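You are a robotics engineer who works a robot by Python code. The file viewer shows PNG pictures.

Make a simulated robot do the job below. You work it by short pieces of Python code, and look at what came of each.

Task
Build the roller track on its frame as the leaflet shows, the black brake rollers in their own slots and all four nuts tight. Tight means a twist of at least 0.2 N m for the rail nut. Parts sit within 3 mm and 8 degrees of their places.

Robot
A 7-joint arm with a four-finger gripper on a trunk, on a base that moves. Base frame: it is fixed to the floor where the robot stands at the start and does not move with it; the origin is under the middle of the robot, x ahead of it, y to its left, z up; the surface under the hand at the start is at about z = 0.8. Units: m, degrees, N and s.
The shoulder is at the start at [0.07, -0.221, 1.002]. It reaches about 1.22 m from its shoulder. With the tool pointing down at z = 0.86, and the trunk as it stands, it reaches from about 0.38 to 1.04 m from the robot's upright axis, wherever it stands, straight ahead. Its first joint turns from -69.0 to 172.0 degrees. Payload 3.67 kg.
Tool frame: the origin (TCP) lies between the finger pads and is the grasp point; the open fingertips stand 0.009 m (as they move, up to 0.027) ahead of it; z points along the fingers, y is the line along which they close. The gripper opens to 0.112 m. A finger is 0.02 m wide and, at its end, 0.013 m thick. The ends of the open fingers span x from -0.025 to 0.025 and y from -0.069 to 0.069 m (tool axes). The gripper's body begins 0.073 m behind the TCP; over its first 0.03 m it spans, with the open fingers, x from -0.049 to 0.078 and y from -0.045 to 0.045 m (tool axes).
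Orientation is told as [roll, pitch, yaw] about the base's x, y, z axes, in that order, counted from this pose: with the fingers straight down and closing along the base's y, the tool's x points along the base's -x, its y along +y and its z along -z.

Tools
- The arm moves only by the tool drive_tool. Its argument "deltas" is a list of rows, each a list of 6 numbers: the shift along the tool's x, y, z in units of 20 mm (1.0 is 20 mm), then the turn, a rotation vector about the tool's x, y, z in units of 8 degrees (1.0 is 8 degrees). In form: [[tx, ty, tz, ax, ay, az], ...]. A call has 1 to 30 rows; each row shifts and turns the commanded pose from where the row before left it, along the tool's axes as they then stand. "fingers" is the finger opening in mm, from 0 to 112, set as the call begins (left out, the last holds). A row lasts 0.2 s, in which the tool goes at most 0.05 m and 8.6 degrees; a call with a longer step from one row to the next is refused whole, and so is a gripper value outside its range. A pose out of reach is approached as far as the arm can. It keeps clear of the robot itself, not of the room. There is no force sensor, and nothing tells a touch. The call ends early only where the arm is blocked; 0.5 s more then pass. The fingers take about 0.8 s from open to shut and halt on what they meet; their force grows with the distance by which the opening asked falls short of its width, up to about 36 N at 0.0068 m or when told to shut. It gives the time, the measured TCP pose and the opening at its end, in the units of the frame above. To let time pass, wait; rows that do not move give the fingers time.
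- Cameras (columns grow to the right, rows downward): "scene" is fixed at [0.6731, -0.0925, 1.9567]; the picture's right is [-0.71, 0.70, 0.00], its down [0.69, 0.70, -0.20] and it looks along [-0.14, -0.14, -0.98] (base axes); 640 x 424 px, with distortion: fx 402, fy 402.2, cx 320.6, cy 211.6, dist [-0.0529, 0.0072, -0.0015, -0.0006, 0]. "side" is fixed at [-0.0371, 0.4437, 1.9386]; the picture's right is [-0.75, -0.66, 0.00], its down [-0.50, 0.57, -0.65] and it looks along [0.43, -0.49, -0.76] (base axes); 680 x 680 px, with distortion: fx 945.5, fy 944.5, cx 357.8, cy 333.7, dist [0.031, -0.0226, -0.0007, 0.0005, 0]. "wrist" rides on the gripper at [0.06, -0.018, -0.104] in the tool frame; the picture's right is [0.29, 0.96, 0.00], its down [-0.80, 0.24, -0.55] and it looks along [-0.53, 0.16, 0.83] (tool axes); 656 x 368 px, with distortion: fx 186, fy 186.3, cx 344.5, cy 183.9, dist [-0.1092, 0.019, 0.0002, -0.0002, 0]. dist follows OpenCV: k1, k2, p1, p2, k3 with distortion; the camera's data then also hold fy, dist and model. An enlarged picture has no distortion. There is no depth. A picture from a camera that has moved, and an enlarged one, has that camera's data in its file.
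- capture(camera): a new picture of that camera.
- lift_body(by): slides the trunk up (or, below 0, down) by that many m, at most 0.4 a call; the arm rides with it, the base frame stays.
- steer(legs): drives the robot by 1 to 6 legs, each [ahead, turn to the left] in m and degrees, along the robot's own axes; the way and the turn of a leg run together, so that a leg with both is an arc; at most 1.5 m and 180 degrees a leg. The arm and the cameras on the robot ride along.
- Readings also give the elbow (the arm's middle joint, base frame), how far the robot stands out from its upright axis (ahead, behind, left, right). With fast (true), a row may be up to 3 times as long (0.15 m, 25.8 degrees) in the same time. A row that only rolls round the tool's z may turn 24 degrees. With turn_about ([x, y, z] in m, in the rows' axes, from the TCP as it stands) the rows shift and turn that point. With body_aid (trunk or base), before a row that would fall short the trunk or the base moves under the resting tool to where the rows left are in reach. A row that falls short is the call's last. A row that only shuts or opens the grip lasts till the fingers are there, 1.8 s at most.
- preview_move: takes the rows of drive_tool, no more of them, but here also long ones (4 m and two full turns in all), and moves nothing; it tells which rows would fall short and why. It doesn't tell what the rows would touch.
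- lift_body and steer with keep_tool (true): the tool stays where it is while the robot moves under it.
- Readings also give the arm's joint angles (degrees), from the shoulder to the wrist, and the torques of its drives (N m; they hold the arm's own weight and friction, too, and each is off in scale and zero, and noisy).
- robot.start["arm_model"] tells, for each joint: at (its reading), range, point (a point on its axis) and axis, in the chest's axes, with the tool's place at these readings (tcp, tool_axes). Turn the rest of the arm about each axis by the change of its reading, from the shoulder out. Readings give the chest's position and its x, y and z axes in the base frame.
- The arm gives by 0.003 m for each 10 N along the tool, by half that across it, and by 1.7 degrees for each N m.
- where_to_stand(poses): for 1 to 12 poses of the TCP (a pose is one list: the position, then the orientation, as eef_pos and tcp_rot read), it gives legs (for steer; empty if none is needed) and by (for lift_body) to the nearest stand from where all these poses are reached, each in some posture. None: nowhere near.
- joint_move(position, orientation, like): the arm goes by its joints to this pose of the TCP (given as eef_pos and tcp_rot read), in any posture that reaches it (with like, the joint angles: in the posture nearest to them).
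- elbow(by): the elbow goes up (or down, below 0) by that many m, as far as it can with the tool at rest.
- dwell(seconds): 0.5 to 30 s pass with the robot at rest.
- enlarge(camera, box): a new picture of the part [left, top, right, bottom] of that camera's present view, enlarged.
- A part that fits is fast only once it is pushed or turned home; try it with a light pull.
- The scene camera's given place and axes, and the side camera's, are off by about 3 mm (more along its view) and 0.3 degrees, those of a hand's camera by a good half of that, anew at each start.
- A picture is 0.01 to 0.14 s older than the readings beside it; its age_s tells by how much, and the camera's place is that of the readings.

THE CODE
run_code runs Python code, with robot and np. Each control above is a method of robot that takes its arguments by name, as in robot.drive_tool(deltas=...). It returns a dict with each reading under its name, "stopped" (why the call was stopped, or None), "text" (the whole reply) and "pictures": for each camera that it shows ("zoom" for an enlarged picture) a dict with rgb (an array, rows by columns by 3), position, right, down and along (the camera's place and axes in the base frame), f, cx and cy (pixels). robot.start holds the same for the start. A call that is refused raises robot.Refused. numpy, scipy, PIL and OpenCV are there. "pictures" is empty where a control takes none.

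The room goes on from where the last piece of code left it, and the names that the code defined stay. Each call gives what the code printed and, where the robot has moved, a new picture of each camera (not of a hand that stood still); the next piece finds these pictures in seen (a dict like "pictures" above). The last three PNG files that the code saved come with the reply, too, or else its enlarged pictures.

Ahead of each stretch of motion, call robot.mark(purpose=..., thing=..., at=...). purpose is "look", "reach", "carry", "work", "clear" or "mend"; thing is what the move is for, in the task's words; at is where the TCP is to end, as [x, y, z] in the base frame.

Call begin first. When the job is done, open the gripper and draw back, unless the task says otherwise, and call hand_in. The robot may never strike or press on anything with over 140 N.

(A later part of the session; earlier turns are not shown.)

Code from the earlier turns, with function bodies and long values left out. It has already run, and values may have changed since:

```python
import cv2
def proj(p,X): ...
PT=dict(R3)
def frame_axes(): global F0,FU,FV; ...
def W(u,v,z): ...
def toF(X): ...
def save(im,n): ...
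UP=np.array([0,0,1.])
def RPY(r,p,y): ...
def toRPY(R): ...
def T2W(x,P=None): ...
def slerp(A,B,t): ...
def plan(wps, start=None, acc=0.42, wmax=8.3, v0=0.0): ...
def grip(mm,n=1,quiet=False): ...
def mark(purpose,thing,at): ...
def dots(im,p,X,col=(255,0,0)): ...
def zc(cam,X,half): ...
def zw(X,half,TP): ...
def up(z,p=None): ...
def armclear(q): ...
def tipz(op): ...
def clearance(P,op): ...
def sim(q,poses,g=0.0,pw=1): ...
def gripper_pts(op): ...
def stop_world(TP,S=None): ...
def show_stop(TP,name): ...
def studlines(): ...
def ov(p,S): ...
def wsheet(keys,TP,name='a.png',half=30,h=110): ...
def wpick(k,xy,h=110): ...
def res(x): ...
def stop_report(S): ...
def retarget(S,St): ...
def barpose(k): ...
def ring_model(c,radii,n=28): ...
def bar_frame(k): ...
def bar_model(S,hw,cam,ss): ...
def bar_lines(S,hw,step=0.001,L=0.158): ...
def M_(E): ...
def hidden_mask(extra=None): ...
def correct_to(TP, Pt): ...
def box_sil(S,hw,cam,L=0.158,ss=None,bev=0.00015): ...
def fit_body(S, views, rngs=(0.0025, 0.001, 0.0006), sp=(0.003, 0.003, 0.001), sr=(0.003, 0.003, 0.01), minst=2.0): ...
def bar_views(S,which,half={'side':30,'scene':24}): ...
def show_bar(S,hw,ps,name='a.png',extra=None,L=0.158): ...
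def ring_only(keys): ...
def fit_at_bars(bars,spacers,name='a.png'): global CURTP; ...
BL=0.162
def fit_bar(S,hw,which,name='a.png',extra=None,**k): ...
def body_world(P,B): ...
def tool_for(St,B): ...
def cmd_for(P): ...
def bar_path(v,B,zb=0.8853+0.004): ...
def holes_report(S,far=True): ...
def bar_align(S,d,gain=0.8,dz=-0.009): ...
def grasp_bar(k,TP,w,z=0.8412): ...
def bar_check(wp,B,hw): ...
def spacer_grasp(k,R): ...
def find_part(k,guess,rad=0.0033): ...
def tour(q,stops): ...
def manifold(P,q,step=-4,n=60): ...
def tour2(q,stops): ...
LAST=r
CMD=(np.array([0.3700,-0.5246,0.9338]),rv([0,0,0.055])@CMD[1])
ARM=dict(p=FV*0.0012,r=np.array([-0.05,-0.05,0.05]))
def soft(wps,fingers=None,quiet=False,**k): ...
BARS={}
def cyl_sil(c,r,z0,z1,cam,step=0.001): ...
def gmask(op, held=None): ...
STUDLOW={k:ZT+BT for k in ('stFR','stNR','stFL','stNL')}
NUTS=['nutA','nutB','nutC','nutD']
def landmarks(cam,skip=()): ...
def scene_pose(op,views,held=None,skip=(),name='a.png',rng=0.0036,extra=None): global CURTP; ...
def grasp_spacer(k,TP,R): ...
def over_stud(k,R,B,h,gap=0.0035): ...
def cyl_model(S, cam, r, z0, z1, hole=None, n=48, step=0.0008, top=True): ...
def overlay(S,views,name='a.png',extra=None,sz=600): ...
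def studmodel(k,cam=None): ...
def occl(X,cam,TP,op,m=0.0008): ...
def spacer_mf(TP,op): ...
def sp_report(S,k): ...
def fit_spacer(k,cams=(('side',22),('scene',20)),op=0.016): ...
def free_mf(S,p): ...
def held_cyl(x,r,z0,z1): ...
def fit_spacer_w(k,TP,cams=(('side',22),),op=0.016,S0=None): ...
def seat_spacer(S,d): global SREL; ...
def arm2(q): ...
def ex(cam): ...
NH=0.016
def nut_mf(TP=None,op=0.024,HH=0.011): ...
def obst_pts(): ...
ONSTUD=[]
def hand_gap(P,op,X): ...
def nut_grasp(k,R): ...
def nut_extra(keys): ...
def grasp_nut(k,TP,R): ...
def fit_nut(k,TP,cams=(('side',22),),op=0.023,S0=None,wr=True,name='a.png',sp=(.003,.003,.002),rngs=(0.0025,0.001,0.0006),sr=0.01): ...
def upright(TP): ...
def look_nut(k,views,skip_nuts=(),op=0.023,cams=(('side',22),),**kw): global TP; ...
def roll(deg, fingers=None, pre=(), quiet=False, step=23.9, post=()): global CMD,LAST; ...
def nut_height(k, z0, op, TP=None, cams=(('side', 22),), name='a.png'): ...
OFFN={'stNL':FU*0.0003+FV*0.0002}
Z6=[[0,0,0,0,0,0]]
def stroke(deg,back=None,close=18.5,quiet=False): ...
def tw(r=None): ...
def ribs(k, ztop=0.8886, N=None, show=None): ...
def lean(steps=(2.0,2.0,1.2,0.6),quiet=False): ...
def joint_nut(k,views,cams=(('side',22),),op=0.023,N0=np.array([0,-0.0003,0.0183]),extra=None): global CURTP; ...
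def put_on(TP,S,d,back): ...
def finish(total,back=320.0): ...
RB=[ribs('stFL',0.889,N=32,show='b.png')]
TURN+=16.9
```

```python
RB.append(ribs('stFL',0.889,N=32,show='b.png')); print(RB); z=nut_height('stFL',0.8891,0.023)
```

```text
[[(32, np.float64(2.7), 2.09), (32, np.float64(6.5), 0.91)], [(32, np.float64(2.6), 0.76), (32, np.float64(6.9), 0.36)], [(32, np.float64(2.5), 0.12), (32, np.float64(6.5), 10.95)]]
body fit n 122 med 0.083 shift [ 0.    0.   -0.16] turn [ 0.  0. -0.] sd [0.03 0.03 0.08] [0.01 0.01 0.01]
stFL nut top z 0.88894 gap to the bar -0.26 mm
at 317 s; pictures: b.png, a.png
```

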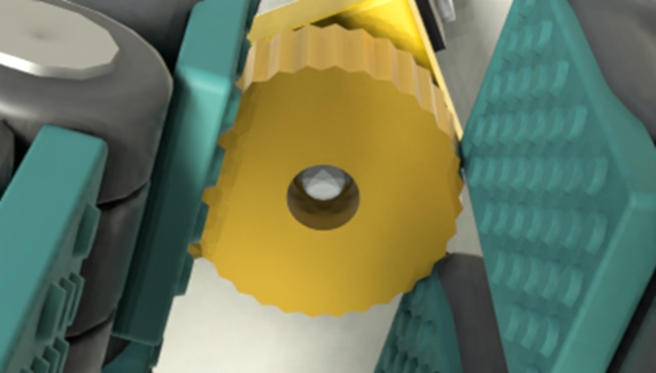

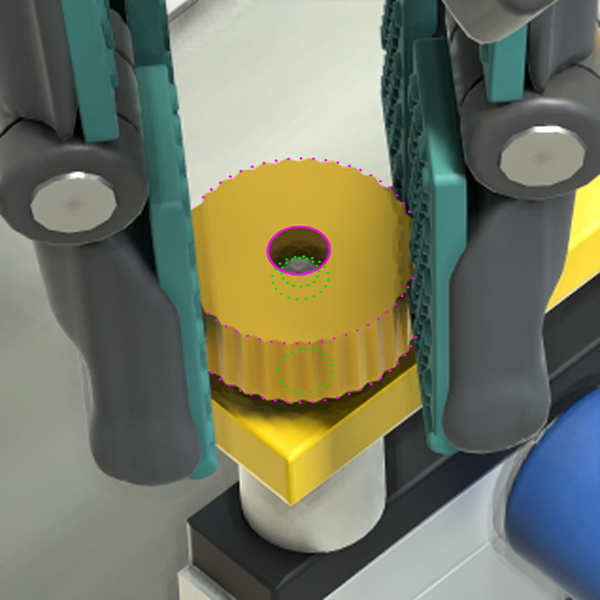

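```python
r=lean((6,9,9,7,4.5,2.4,1.1,0.4)); TURN+=39.4; print(TURN,tw())
```

```text
t 318.7 pos [ 0.5814 -0.1681  0.911 ] err mm [-0.2  0.8  0.4] rot err [-0.18 -0.25  0.5 ] open 0.0234 stopped None
   q [119.3, 46.1, 60.5, 118.5, -76.0, -74.5, 146.2] tau [35.91, -10.63, 18.81, -3.91, 0.7, 0.32, 0.46]
1580.4 (0.46, 0.5)
at 319 s; pictures: scene, wrist, side
```

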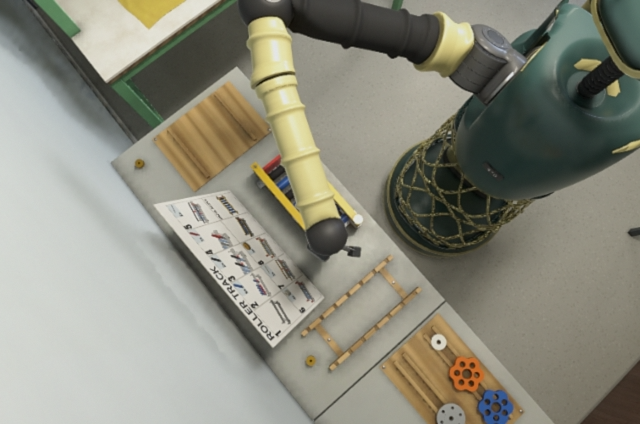

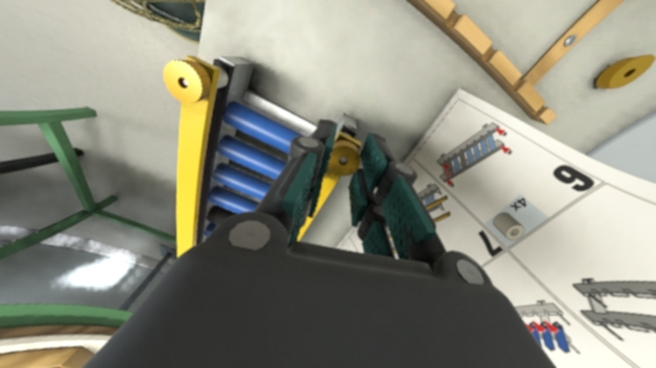

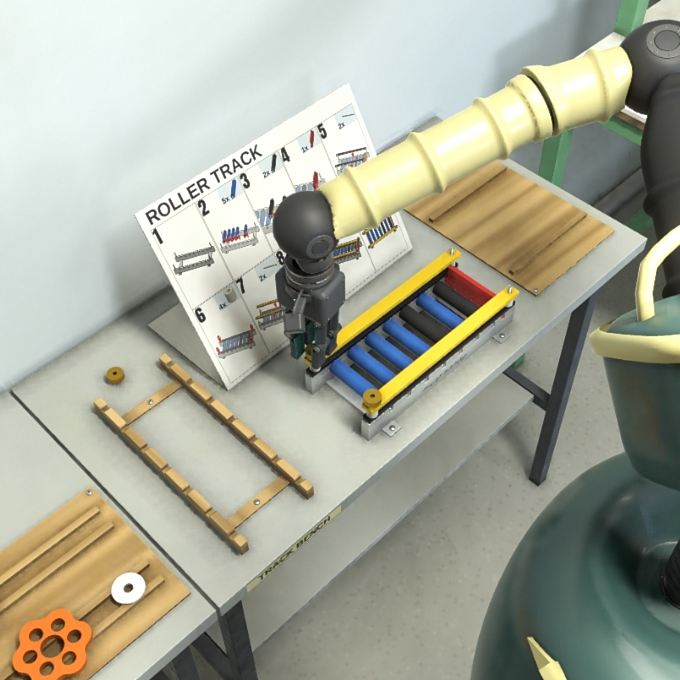

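```python
RB.append(ribs('stFL',0.889,N=32,show='b.png')); print(RB[-2:]); z=nut_height('stFL',0.8888,0.023)
rk=[toF(PT[k]) for k in ('rkNL','rkFL','rkNR')]; print(np.round(rk,3), toRPY(CMD[1]))
for yaw in (-40,-20,-3.8,15,35):
    P=nut_grasp('nutD',RPY(0,0,yaw)); wps=[(CMD[0]+UP*0.03,None,0.02),(W(-0.335,0.05,0.935),slerp(CMD[1],P[1],0.6),0.07),(P[0]+UP*0.06,P[1],0.03),(P[0],None,0)]
    q=sim(LAST['joint angles'],plan(wps),0.0,1)[-1]; X=toF(T2W(gripper_pts(0.036)[:24],P)) if False else None
    tips=np.array([toF(x) for x in T2W(np.array([[x,y,tipz(.036)] for x in (-.025,.025) for y in (-.031,.031)]),P)])
    print(yaw,clearance(P,0.036),arm2(q),np.round(q),np.round(tips[:,:2],3).tolist())
p=zc('scene',PT['nutD'],45); im=p['rgb'].copy(); P=nut_grasp('nutD',RPY(0,0,-3.8))
dots(im,p,np.array([up(0.8233,x) for x in T2W(np.array([[x,y,0] for x in np.arange(-.025,.0251,.0005) for y in (-.032,-.018,.018,.032)]),P)]),(255,0,255)); save(im,'c.png')
```

```text
[[(32, np.float64(2.5), 0.12), (32, np.float64(6.5), 10.95)], [(32, np.float64(3.5), 10.47), (32, np.float64(4.3), 8.61)]]
body fit n 36 med 0.087 shift [0.   0.   0.01] turn [ 0.  0. -0.] sd [0.03 0.03 0.19] [0.01 0.01 0.01]
stFL nut top z 0.88881 gap to the bar -0.39 mm
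[[-0.41  -0.075  0.823]
 [-0.41   0.255  0.823]
 [-0.28  -0.075  0.823]] [  0.0764  -0.0824 -81.4001]
-40 low 0.806 leaf 0.053 wall 0.032 fore 0.076 at 0.07 wrist 0.105 elbow [ 0.51 -0.34  1.16] [101.  15.  68.  73. -74. -76.  94.] [[-0.315, 0.285], [-0.365, 0.322], [-0.344, 0.245], [-0.394, 0.281]]
-20 low 0.806 leaf 0.053 wall 0.038 fore 0.076 at 0.07 wrist 0.105 elbow [ 0.51 -0.34  1.16] [100.  15.  70.  73. -75. -77.  74.] [[-0.318, 0.298], [-0.377, 0.316], [-0.332, 0.25], [-0.391, 0.268]]
-3.8 low 0.806 leaf 0.053 wall 0.046 fore 0.075 at 0.07 wrist 0.105 elbow [ 0.52 -0.34  1.15] [100.  16.  71.  73. -76. -77.  58.] [[-0.323, 0.308], [-0.385, 0.308], [-0.323, 0.258], [-0.385, 0.258]]
15 low 0.806 leaf 0.044 wall 0.037 fore 0.074 at 0.07 wrist 0.105 elbow [ 0.52 -0.34  1.15] [ 99.  16.  72.  73. -77. -78.  39.] [[-0.333, 0.317], [-0.392, 0.297], [-0.317, 0.269], [-0.376, 0.249]]
35 low 0.806 leaf 0.022 wall 0.032 fore 0.074 at 0.07 wrist 0.105 elbow [ 0.52 -0.34  1.14] [ 98.  16.  73.  73. -78. -79.  19.] [[-0.346, 0.322], [-0.394, 0.283], [-0.315, 0.283], [-0.363, 0.244]]
at 319 s; pictures: b.png, a.png, c.png
```

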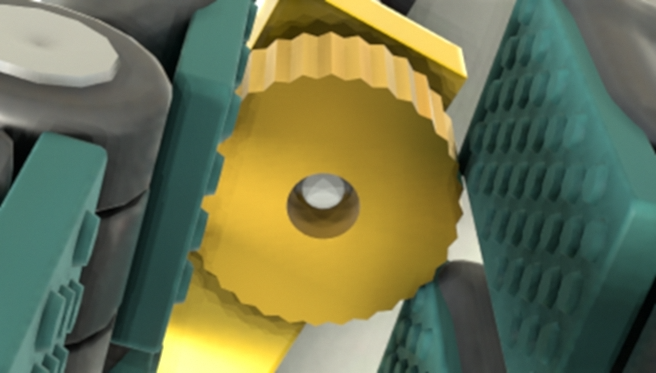

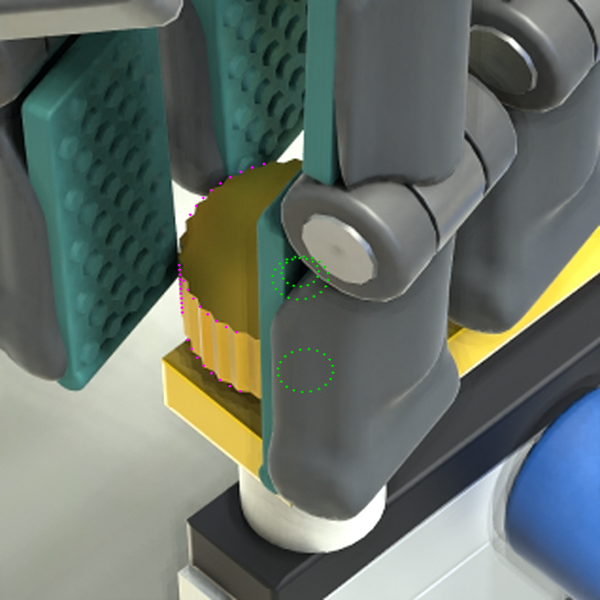

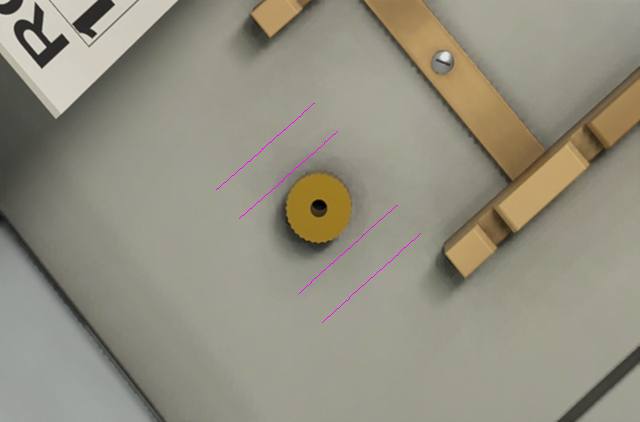

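```python
r=lean((4,6,5,3,1.3,0.4)); TURN+=19.7; print(TURN,tw())
```

```text
t 320.0 pos [ 0.5815 -0.1681  0.911 ] err mm [-0.1  0.8  0.4] rot err [-0.28 -0.15  1.1 ] open 0.0234 stopped None
   q [120.3, 45.7, 59.4, 118.4, -75.4, -74.0, 165.2] tau [37.23, -10.19, 19.4, -4.09, 0.74, 0.16, 0.54]
1600.1000000000001 (0.54, 1.1)
at 320 s; pictures: scene, wrist, side
```

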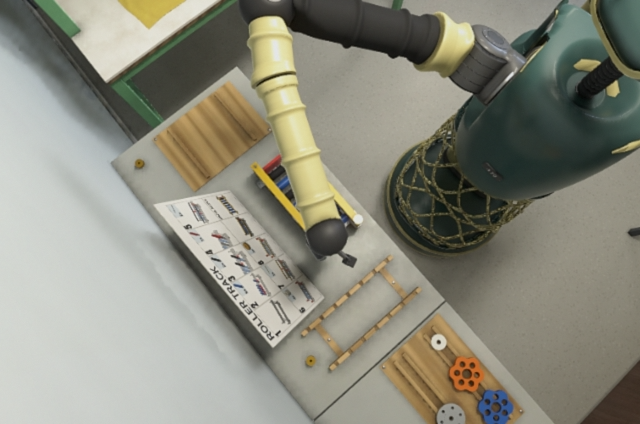

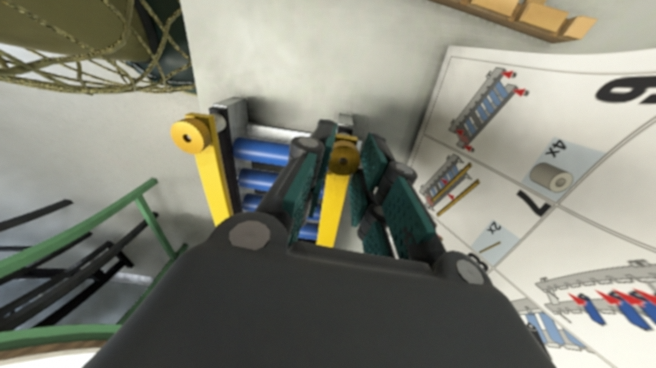

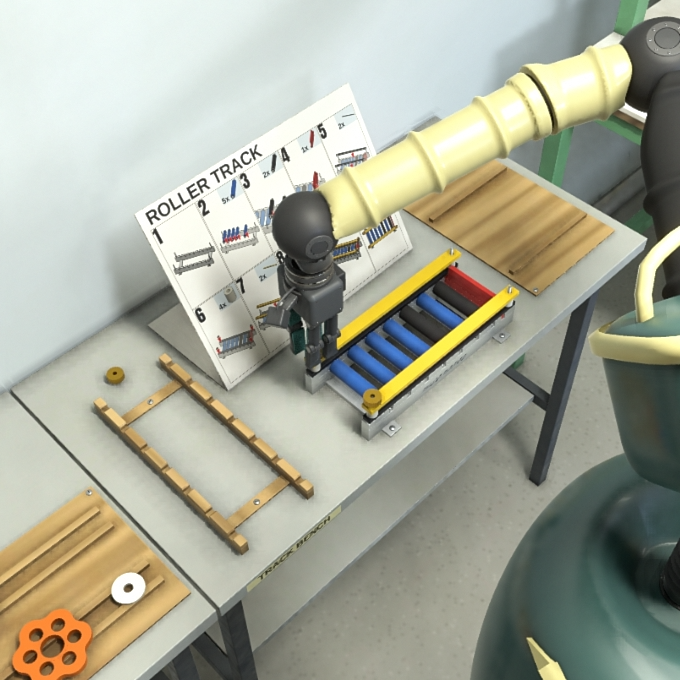

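```python
print(ribs('stFL',0.889,N=32))
ONSTUD.append('stFL'); OB=obst_pts(); STUDLOW.pop('stFL')
RN=RPY(0,0,-3.8); ARM['p']=np.array([0.0008,0.0010,-0.0010]); ARM['r']=np.array([-0.1,0.0,0.0])
g=cmd_for(nut_grasp('nutD',RN)); pre=g[0]+UP*0.024
wps=[(CMD[0]+UP*0.028,slerp(CMD[1],g[1],0.08),(0.006,0.02),0.014),(W(-0.345,0.06,0.935),slerp(CMD[1],g[1],0.65),0.08,0.045),(up(0.905,pre)-FV*0.004,g[1],(0.05,0.025),0.035),(pre+UP*0.012,None,0.005,0.016),(pre,None,0,0.008)]
ps_=plan(wps,acc=0.28); Q=sim(LAST['joint angles'],ps_,0.0,1)
print(len(ps_),[round(float(hand_gap(P,0.036,OB)),3) for P in ps_[:8]],[clearance(P,0.036)[15:20] for P in ps_],[round(armclear(q),3) for q in Q])
assert min(float(clearance(P,0.036).split()[3]) for P in ps_)>0.035
mark('clear','nut',CMD[0]+UP*0.028)
grip(36,quiet=True)
mark('reach','nut',g[0])
r=soft(wps); print(arm2(r['joint angles']))
```

```text
[(32, np.float64(2.6), 9.41), (32, np.float64(2.6), 3.26)]
20 [0.004, 0.011, 0.021, 0.023, 0.025, 0.04, 0.061, 0.084] ['0.094', '0.101', '0.107', '0.106', '0.103', '0.101', '0.099', '0.102', '0.110', '0.113', '0.095', '0.074', '0.062', '0.047', '0.052', '0.057', '0.054', '0.051', '0.050', '0.050'] [0.176, 0.182, 0.188, 0.188, 0.188, 0.187, 0.187, 0.188, 0.187, 0.181, 0.167, 0.146, 0.125, 0.11, 0.102, 0.102, 0.099, 0.09, 0.086, 0.084]
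t 325.1 pos [0.8186 0.0191 0.8584] err mm [-0.7  0.2  0.2] rot err [-0.11 -0.2   0.1 ] open 0.0352 stopped None
   q [100.8, 17.1, 71.7, 74.0, -75.9, -78.5, 57.6] tau [53.65, -0.19, 19.27, -4.88, -0.19, 0.06, 0.15]
fore 0.077 at 0.06 wrist 0.095 elbow [ 0.51 -0.35  1.16]
at 325 s; pictures: scene, wrist, side, 925_zoom.png
```

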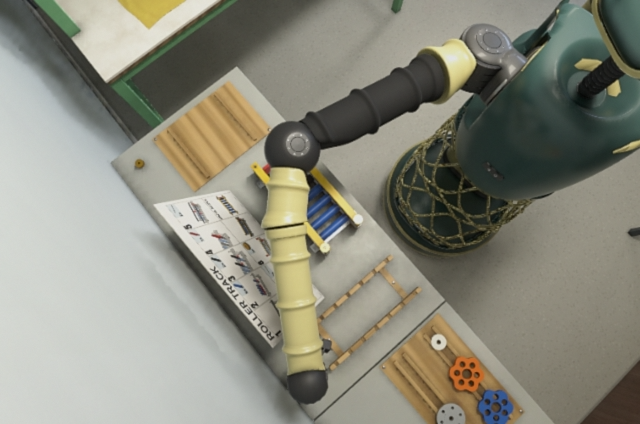

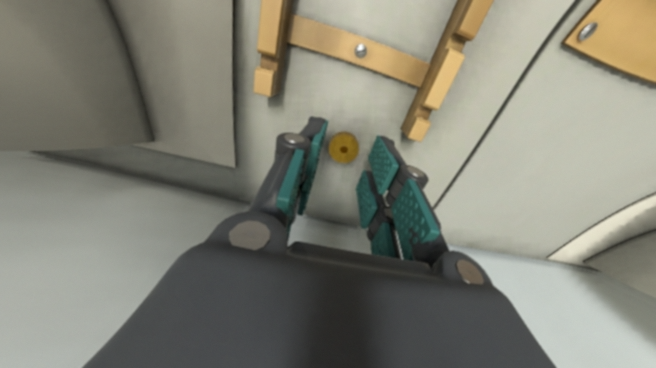

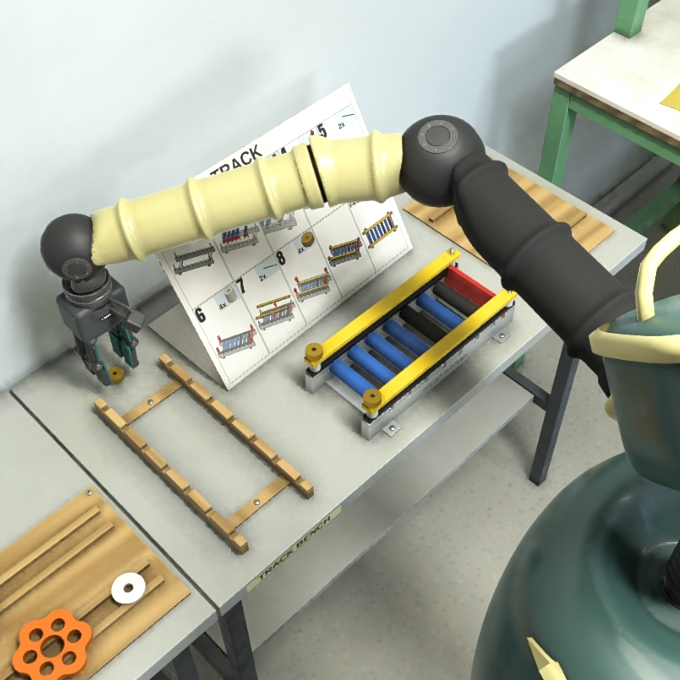

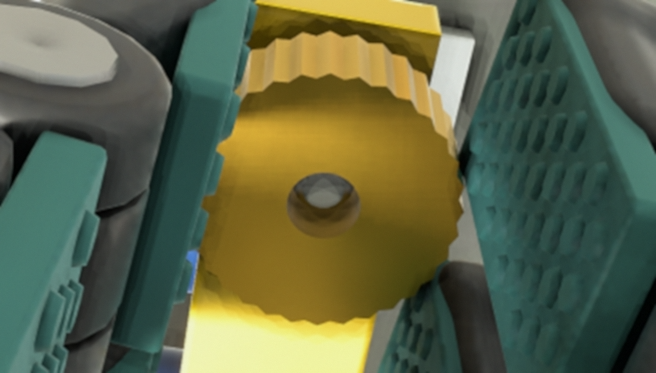

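```python
TP=scene_pose(0.036,[(PT['nutD'],45)],extra=nut_extra(['nutD']),rng=0.005)
print('target minus now mm (u,v,z)',[round(float((nut_grasp('nutD',RN)[0]-TP[0])@a*1e3),2) for a in (FU,FV,UP)])
g=correct_to(TP,nut_grasp('nutD',RN)); print(arm2(sim(LAST['joint angles'],[g],0.0,1)[-1]))
def carry_D(start,tgt,Rp):
    return [(start[0]+UP*0.07-FV*0.004,None,(0.03,0.03),0.022),(W(-0.345,0.07,0.945),RPY(0,0,8),0.07,0.042),(W(-0.08,0.03,0.947),RPY(0,0,62),0.06,0.045),(tgt+UP*0.018,Rp,(0.03,0.01),0.04),(tgt,None,0,0.008)]
Rp=RPY(0,0,123.0); tgt=PT['stFR']+UP*(0.004+NH+0.018)
ps_=plan(carry_D(g,tgt,Rp),start=g,acc=0.28); Q=sim(sim(LAST['joint angles'],[g],0.0,1)[-1],ps_,0.02,3)
print(len(ps_),[round(float(hand_gap(P,0.024,OB)),3) for P in ps_],[clearance(P,0.024)[15:20] for P in ps_],[round(armclear(q),3) for q in Q],np.round(Q[-1]))
```

```text
cam-pose minus cmd mm [-0.19  1.55  0.24] rot [ 0.04 -0.28  0.02]  reading minus cam [-0.47 -1.36 -0.03]
edgefit n 110 med 0.095 minus cmd: frame mm [-0.68  0.41 -0.4 ] rot [-0.03 -0.17  0.04]
target minus now mm (u,v,z) [-0.37, 0.33, -24.6]
fore 0.074 at 0.07 wrist 0.104 elbow [ 0.52 -0.34  1.15]
25 [0.202, 0.206, 0.21, 0.209, 0.192, 0.179, 0.166, 0.151, 0.121, 0.084, 0.048, 0.03, 0.03, 0.031, 0.046, 0.046, 0.045, 0.044, 0.044, 0.043, 0.033, 0.029, 0.027, 0.02, 0.016] ['0.051', '0.051', '0.053', '0.057', '0.058', '0.063', '0.082', '0.099', '0.108', '0.109', '0.112', '0.117', '0.123', '0.128', '0.131', '0.132', '0.131', '0.129', '0.123', '0.117', '0.111', '0.107', '0.103', '0.099', '0.096'] [0.077, 0.085, 0.096, 0.102, 0.106, 0.122, 0.147, 0.174, 0.189, 0.192, 0.196, 0.201, 0.207, 0.211, 0.213, 0.212, 0.209, 0.205, 0.201, 0.197, 0.194, 0.191, 0.187, 0.182, 0.179] [120.  76.  63. 114. -82. -89. -86.]
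at 325 s; pictures: a.png
```

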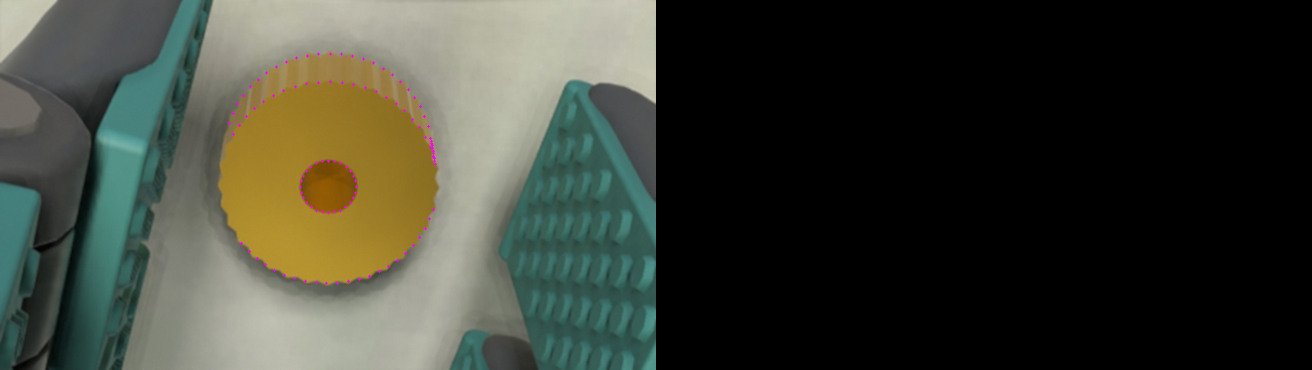

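```python
r=grasp_nut('nutD',TP,RN)
assert 0.021<r['opening']<0.027
NUTS.remove('nutD'); ARM['p']=0.0026*FV+0.0008*FU-0.001*UP
tgt=PT['stFR']+UP*(0.0045+NH+0.018)-ARM['p']
mark('carry','nut',tgt-UP*0.013)
r=soft(carry_D(CMD,tgt,Rp))
```

```text
t 327.4 pos [0.8184 0.0201 0.8341] err mm [-1.2  0.8  0.5] rot err [-0.12 -0.06  0.24] open 0.0237 stopped None
   q [99.3, 16.8, 71.2, 73.6, -76.7, -77.5, 57.6] tau [54.02, -1.18, 19.06, -4.48, -0.15, 0.12, 0.19]
t 332.7 pos [ 0.5618 -0.4684  0.9242] err mm [ 0.8 -0.5 -0.6] rot err [ 0.14 -0.03 -0.1 ] open 0.0237 stopped None
   q [112.1, 77.2, 72.9, 114.0, -83.9, -92.1, -86.7] tau [25.83, -14.91, 21.16, -2.96, -0.12, 0.16, 0.14]
at 333 s; pictures: scene, wrist, side
```

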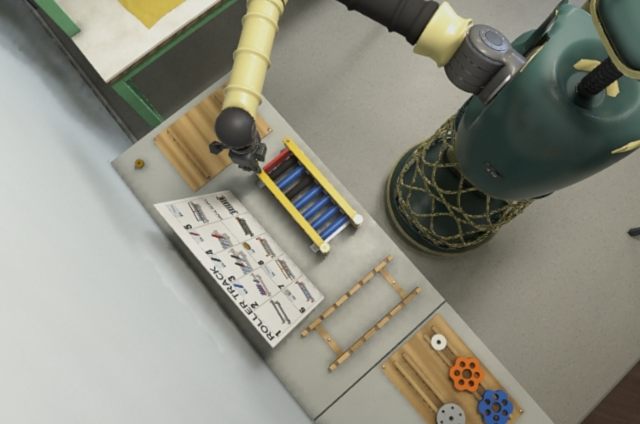

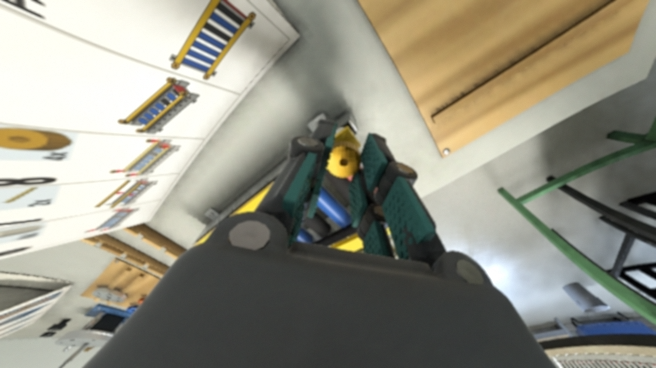

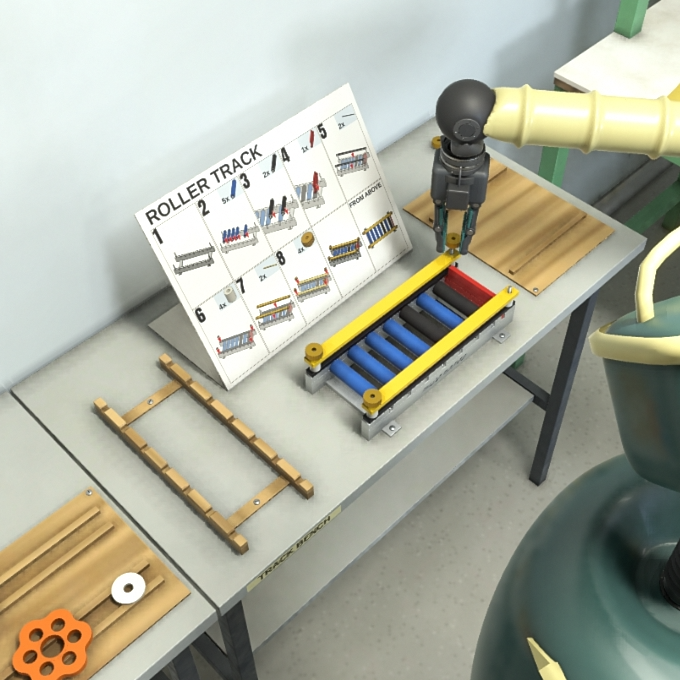

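```python
TP,S,d=joint_nut('stFR',[(W(0.155,0.059,0.873),40),(W(0.04,0.059,0.873),55)],cams=(('side',22),('scene',20)))
```

```text
cam-pose minus cmd mm [-0.17  0.97  0.55] rot [-0.02  0.05 -0.17]  reading minus cam [ 1.01 -1.51 -1.13]
n 291 med 0.085 tool minus cmd [ 1.46  2.24 -0.06] sd [0.2  0.18 0.46] in tool [-0.03 -0.06 18.53]
nut bottom minus stud tip (u,v,z) mm [ 0.56 -0.32  4.91] axis [-0.0003 -0.0019  1.    ] tool z [-0.0002  0.0005 -1.    ]
at 333 s; pictures: a.png, b.png
```

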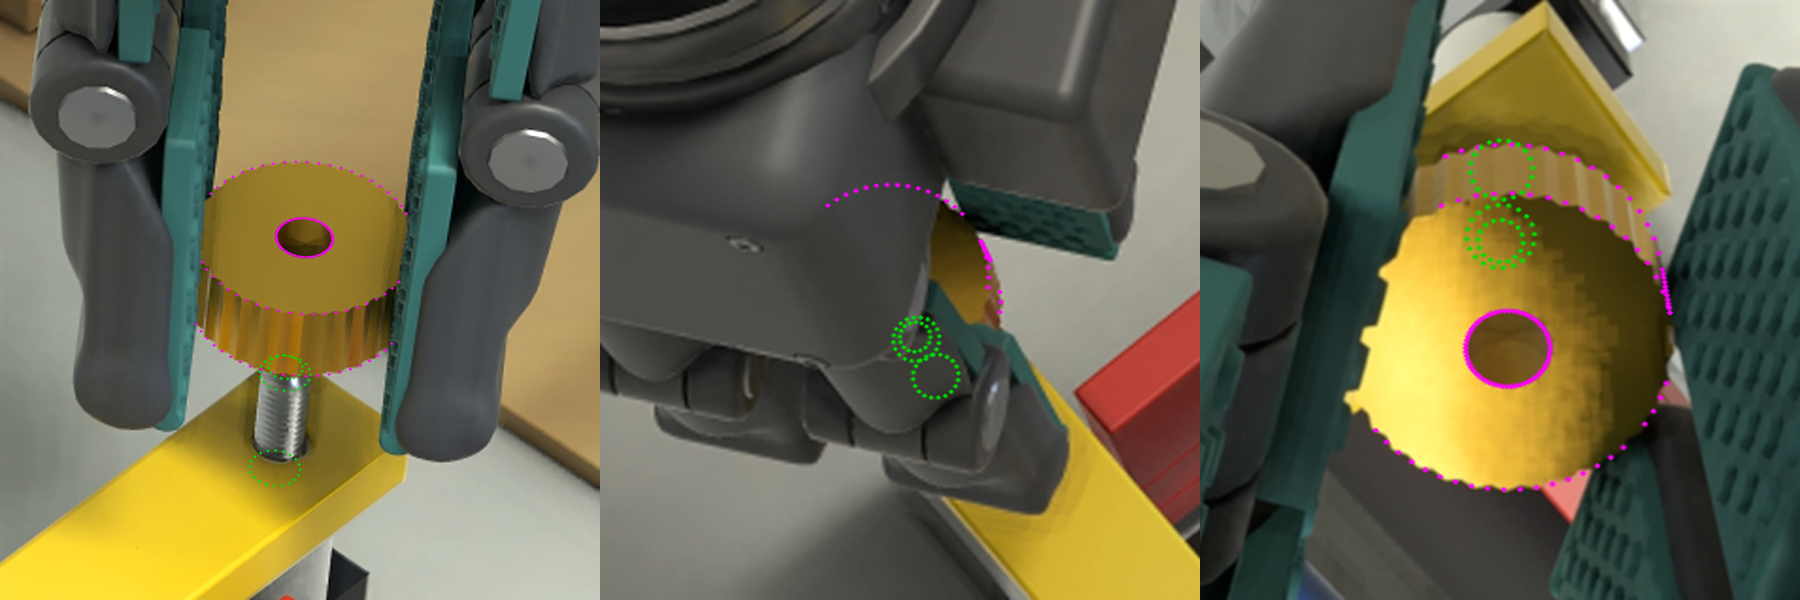

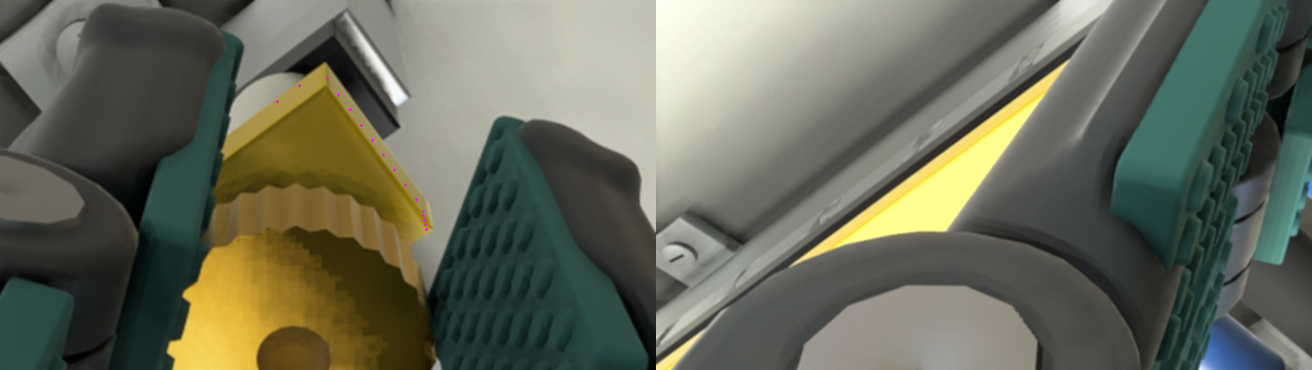

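```python
YF2=fit_bar(BARS['yf'],0.010,[('side',1),('side',-1),('scene',-1)],name='c.png',sp=(.001,.001,.0002),sr=(.001,.0005,.003)); holes_report(YF2,True)
p=zw(W(0.158,0.059,0.871),26,TP); im=cv2.resize(p['rgb'],None,fx=2,fy=2,interpolation=cv2.INTER_CUBIC)
for S_,col in ((YF2,(255,0,255)),(BARS['bf'],(0,255,255))):
    for a in proj(p,bar_lines(S_,0.010 if col[0] else 0.007,0.0007,BL)):
        if 0<=a[0]<656 and 0<=a[1]<368: cv2.circle(im,(int(a[0]*2+1),int(a[1]*2+1)),1,col,-1)
save(im,'a.png')
```

```text
body fit n 139 med 0.159 shift [-0.2  -0.2  -0.11] turn [ 0.   -0.02  0.  ] sd [0.09 0.07 0.13] [0.06 0.03 0.03]
stFR hole minus stud mm (u,v,z) [ -0.34  -0.5  -19.72]
stFL hole minus stud mm (u,v,z) [ -0.17  -0.46 -20.28]
at 333 s; pictures: c.png, a.png
```

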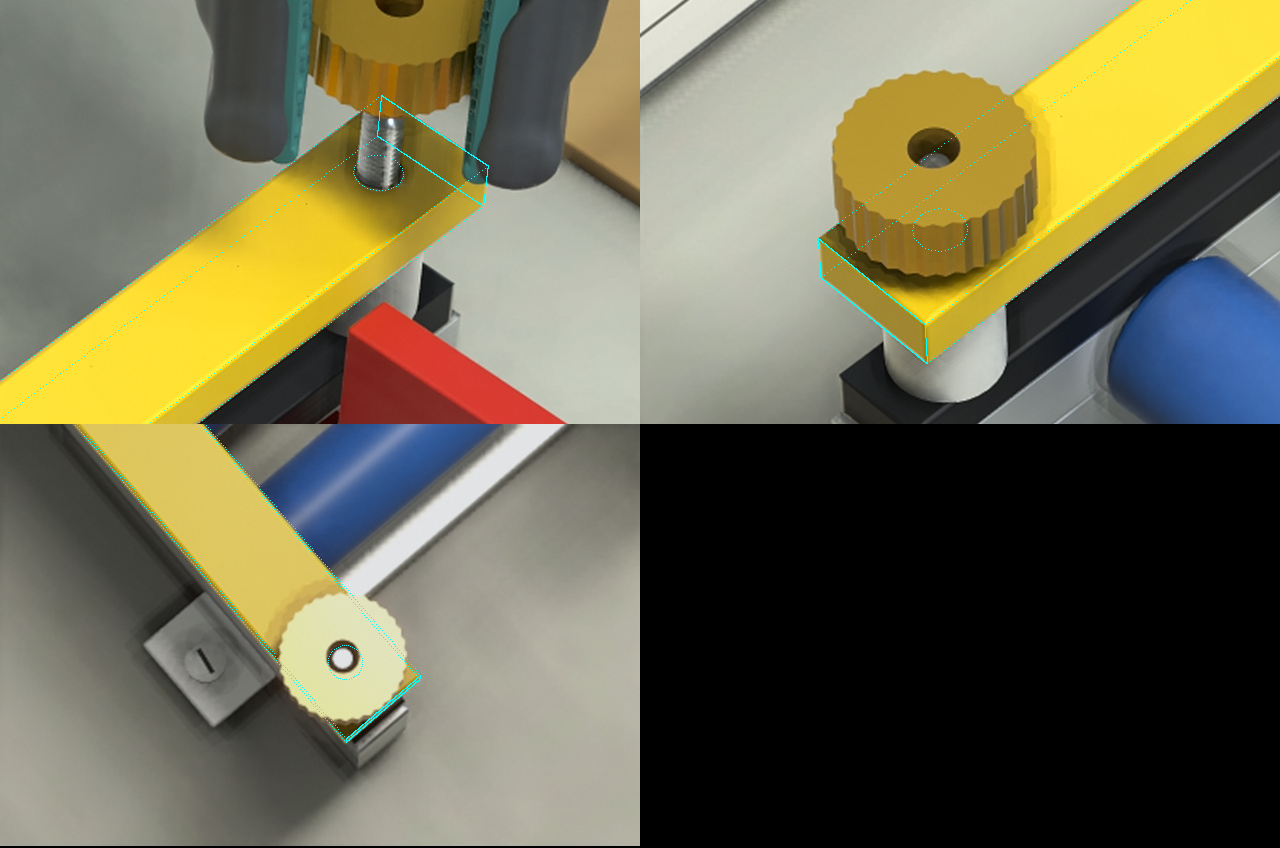

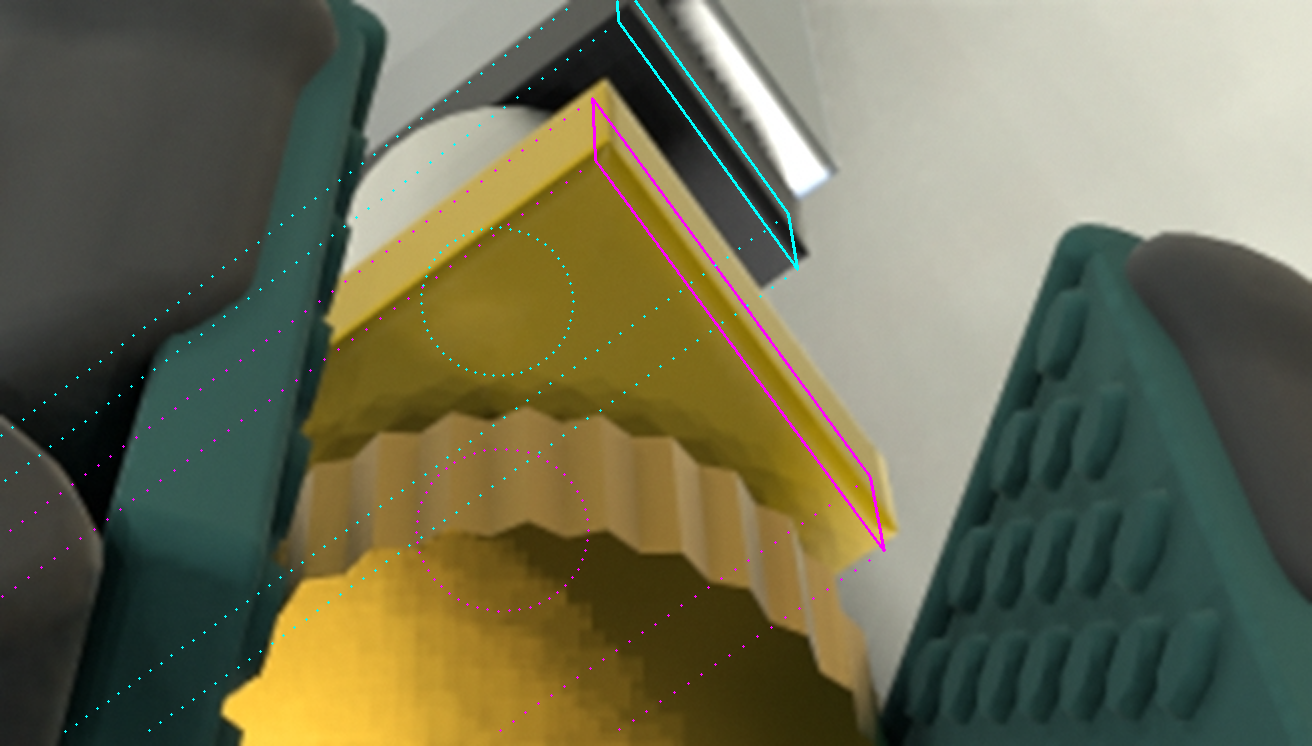

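```python
dn=-0.0002*FU-0.00045*FV+0.0055*UP; TP=(TP[0]+dn-d,TP[1]); S=(S[0]+dn-d,S[1]); d=dn
TPo=(TP[0]-CMD[0],TP[1]@CMD[1].T); NREL=S[0]-CMD[0]; z_h=LAST['eef_pos'][2]; c_h=CMD[0][2]
r=put_on(TP,S,d,72.0); print('went down',z_h-r['eef_pos'][2],'of',c_h-CMD[0][2])
```

```text
t 335.2 pos [ 0.5606 -0.4682  0.9119] err mm [-0.8 -0.1  2.4] rot err [-0.09  0.08  0.1 ] open 0.0237 stopped None
   q [107.8, 77.5, 75.8, 114.1, -85.4, -91.4, -158.8] tau [21.87, -13.59, 18.96, -1.9, -0.09, 0.76, 0.13]
went down 0.012299999999999978 of 0.01529999999999998
at 335 s; pictures: scene, wrist, side
```

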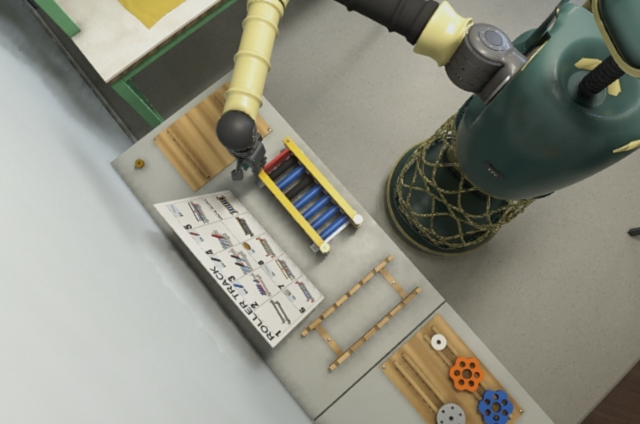

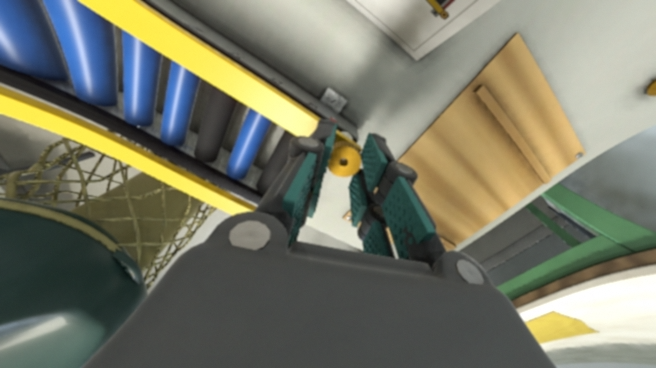

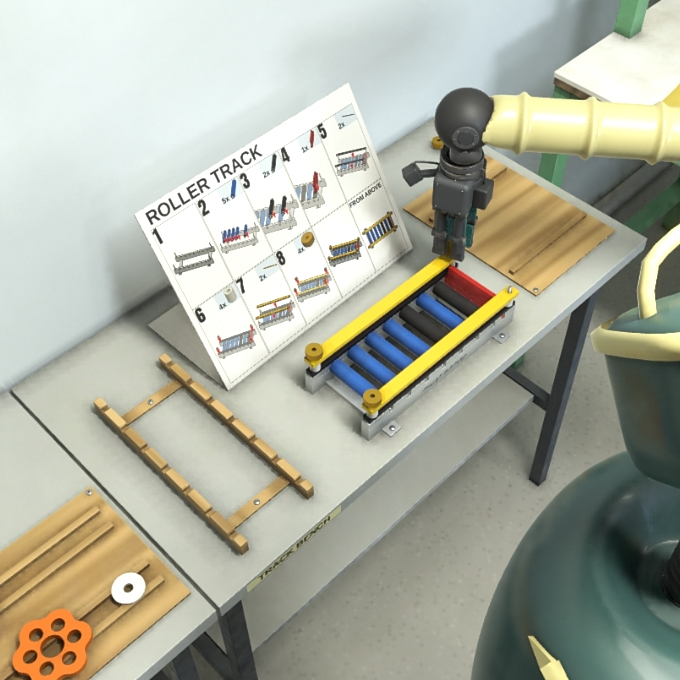

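```python
OFFN['stFR']=np.zeros(3)
mark('work','nut',CMD[0])
r=roll(321.0); TURN=321
```

```text
t 338.7 pos [ 0.5616 -0.4683  0.9109] err mm [ 0.2 -0.2  1.4] rot err [-0.13  0.13 -0.2 ] open 0.0237 stopped None
   q [110.7, 77.3, 72.0, 114.1, -85.1, -90.4, 162.3] tau [24.24, -15.44, 19.81, -1.16, 0.21, 0.43, 0.04]
at 339 s; pictures: scene, wrist, side
```

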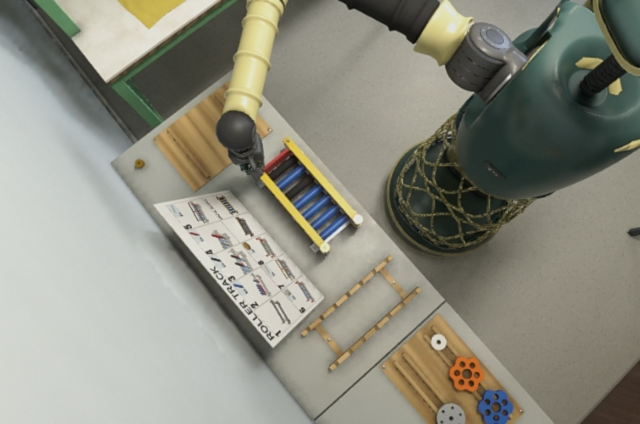

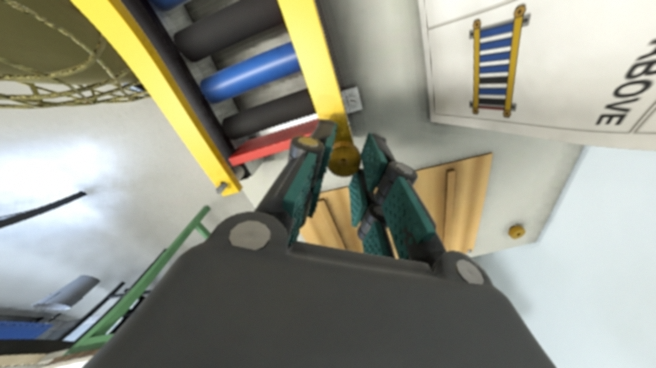

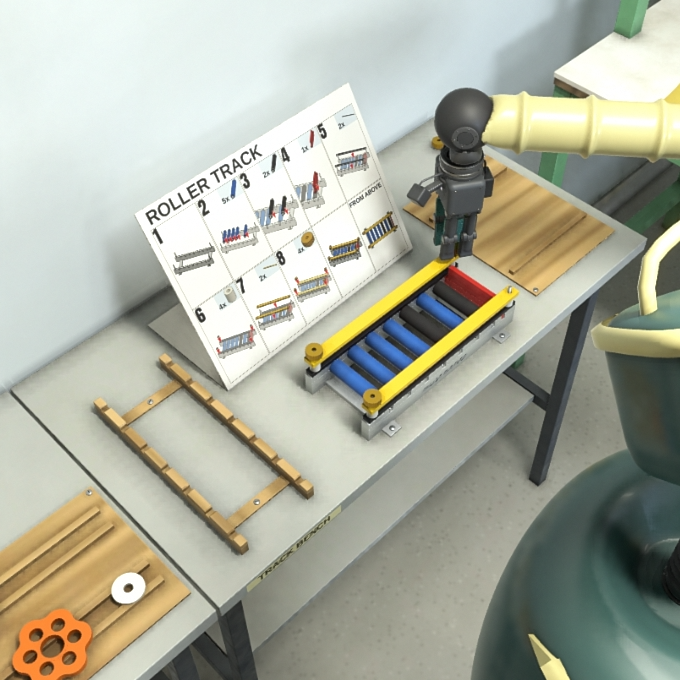

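```python
for i in range(3):
    r=stroke(324,close=17.0,quiet=True); TURN+=324; print(TURN,tw(),r['joint angles'],r['eef_pos'],r['opening'])
    if abs(tw()[0]-0.17)>0.25: break
```

```text
wound back to q7 -161.7 err [-0.4 -0.3  0.1]
645 (0.17, 0.0) [111.4, 77.3, 71.1, 114.2, -85.1, -90.0, 162.1] [0.5619, -0.4696, 0.9074] 0.0234
   wound back to q7 -161.8 err [-0.1 -0.9  0.9]
969 (0.11, -0.2) [107.1, 77.5, 74.9, 114.2, -86.1, -90.1, 162.5] [0.5615, -0.4692, 0.9084] 0.023
   wound back to q7 -161.9 err [ 0.7 -0.5  0.2]
1293 (0.23, 0.0) [106.4, 77.5, 75.3, 114.3, -86.4, -90.1, 162.3] [0.5622, -0.4681, 0.9087] 0.0237
at 364 s; pictures: scene, wrist, side
```

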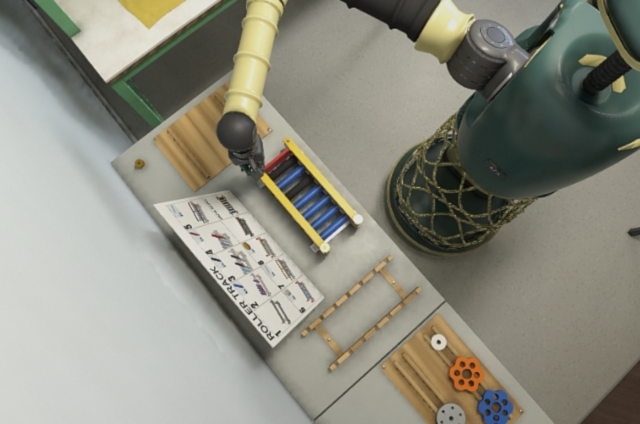

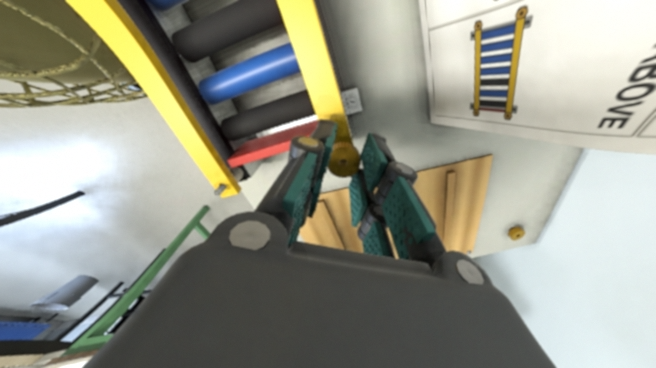

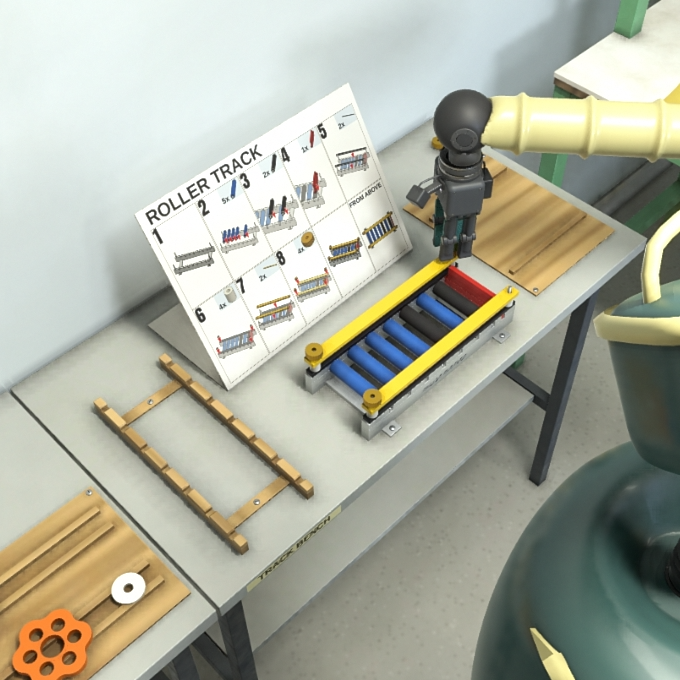

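```python
r=finish(300.0,back=324.0); TURN+=300; print(TURN); print(r['text'])
```

```text
t 372.2 pos [ 0.5613 -0.4682  0.9096] err mm [-0.1 -0.1  0.1] rot err [-0.17  0.05  0.9 ] open 0.0237 stopped None
   q [109.3, 77.4, 72.3, 114.3, -86.0, -89.5, 137.3] tau [25.17, -11.73, 20.38, -1.72, 0.38, -0.24, 0.46]
twist reading, lag (0.46, 0.9)
1593
clock: 372.2
eef_pos: [0.5613, -0.4682, 0.9096]
tcp_rot: [0.0, -0.2, -101.1]
opening: 0.0237
joint angles: [109.3, 77.4, 72.3, 114.3, -86.0, -89.5, 137.3]
joint torques: [25.17, -11.73, 20.38, -1.72, 0.38, -0.24, 0.46]
elbow: [0.1521, -0.7219, 1.1331]
joints allow a turn about the tool's z of: [30.0, -310.0]
trunk travel left (down, up): [-0.548, 0.292]
robot x, y, heading: [-0.0563, -0.0023, -0.1]
stands out: [0.676, 0.28, 0.3, 0.808]
chest position: [-0.0595, -0.0012, 1.0962]
chest axes: [[1.0, 0.0003, -0.0004], [-0.0003, 1.0, 0.0008], [0.0004, -0.0008, 1.0]]
at 372 s; pictures: scene, wrist, side
```

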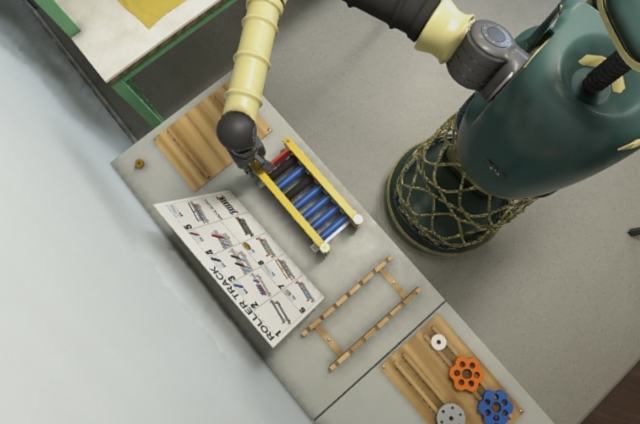

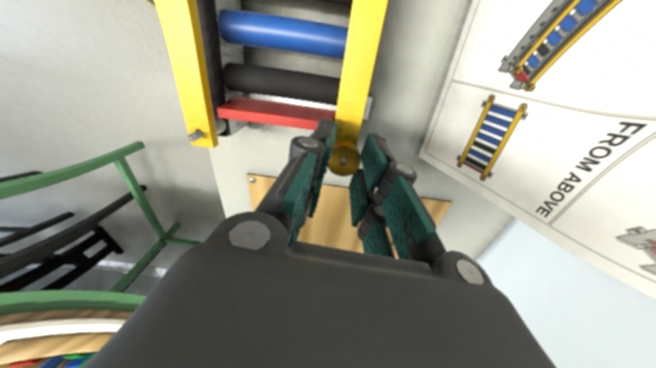

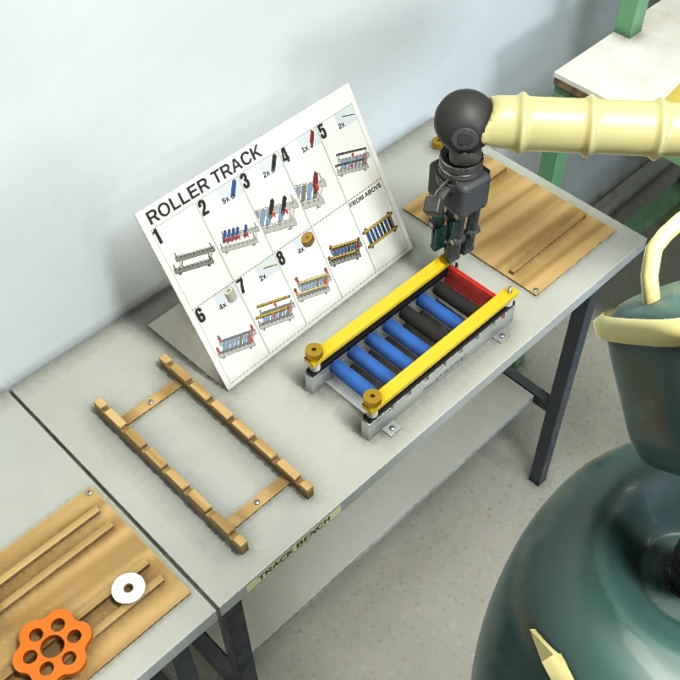

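```python
RB=[ribs('stFR',0.889,N=32,show='b.png')]
r=lean((4,5,4,2.4,1.1,0.4)); TURN+=16.9; print(TURN,tw())
```

```text
t 373.7 pos [ 0.5612 -0.4683  0.9096] err mm [-0.2 -0.2  0.1] rot err [-0.15 -0.12  0.7 ] open 0.0237 stopped None
   q [110.2, 77.4, 71.4, 114.4, -85.8, -89.1, 154.4] tau [25.25, -12.41, 20.53, -1.56, 0.25, -0.3, 0.59]
1609.9 (0.59, 0.7)
at 374 s; pictures: scene, wrist, side, b.png
```

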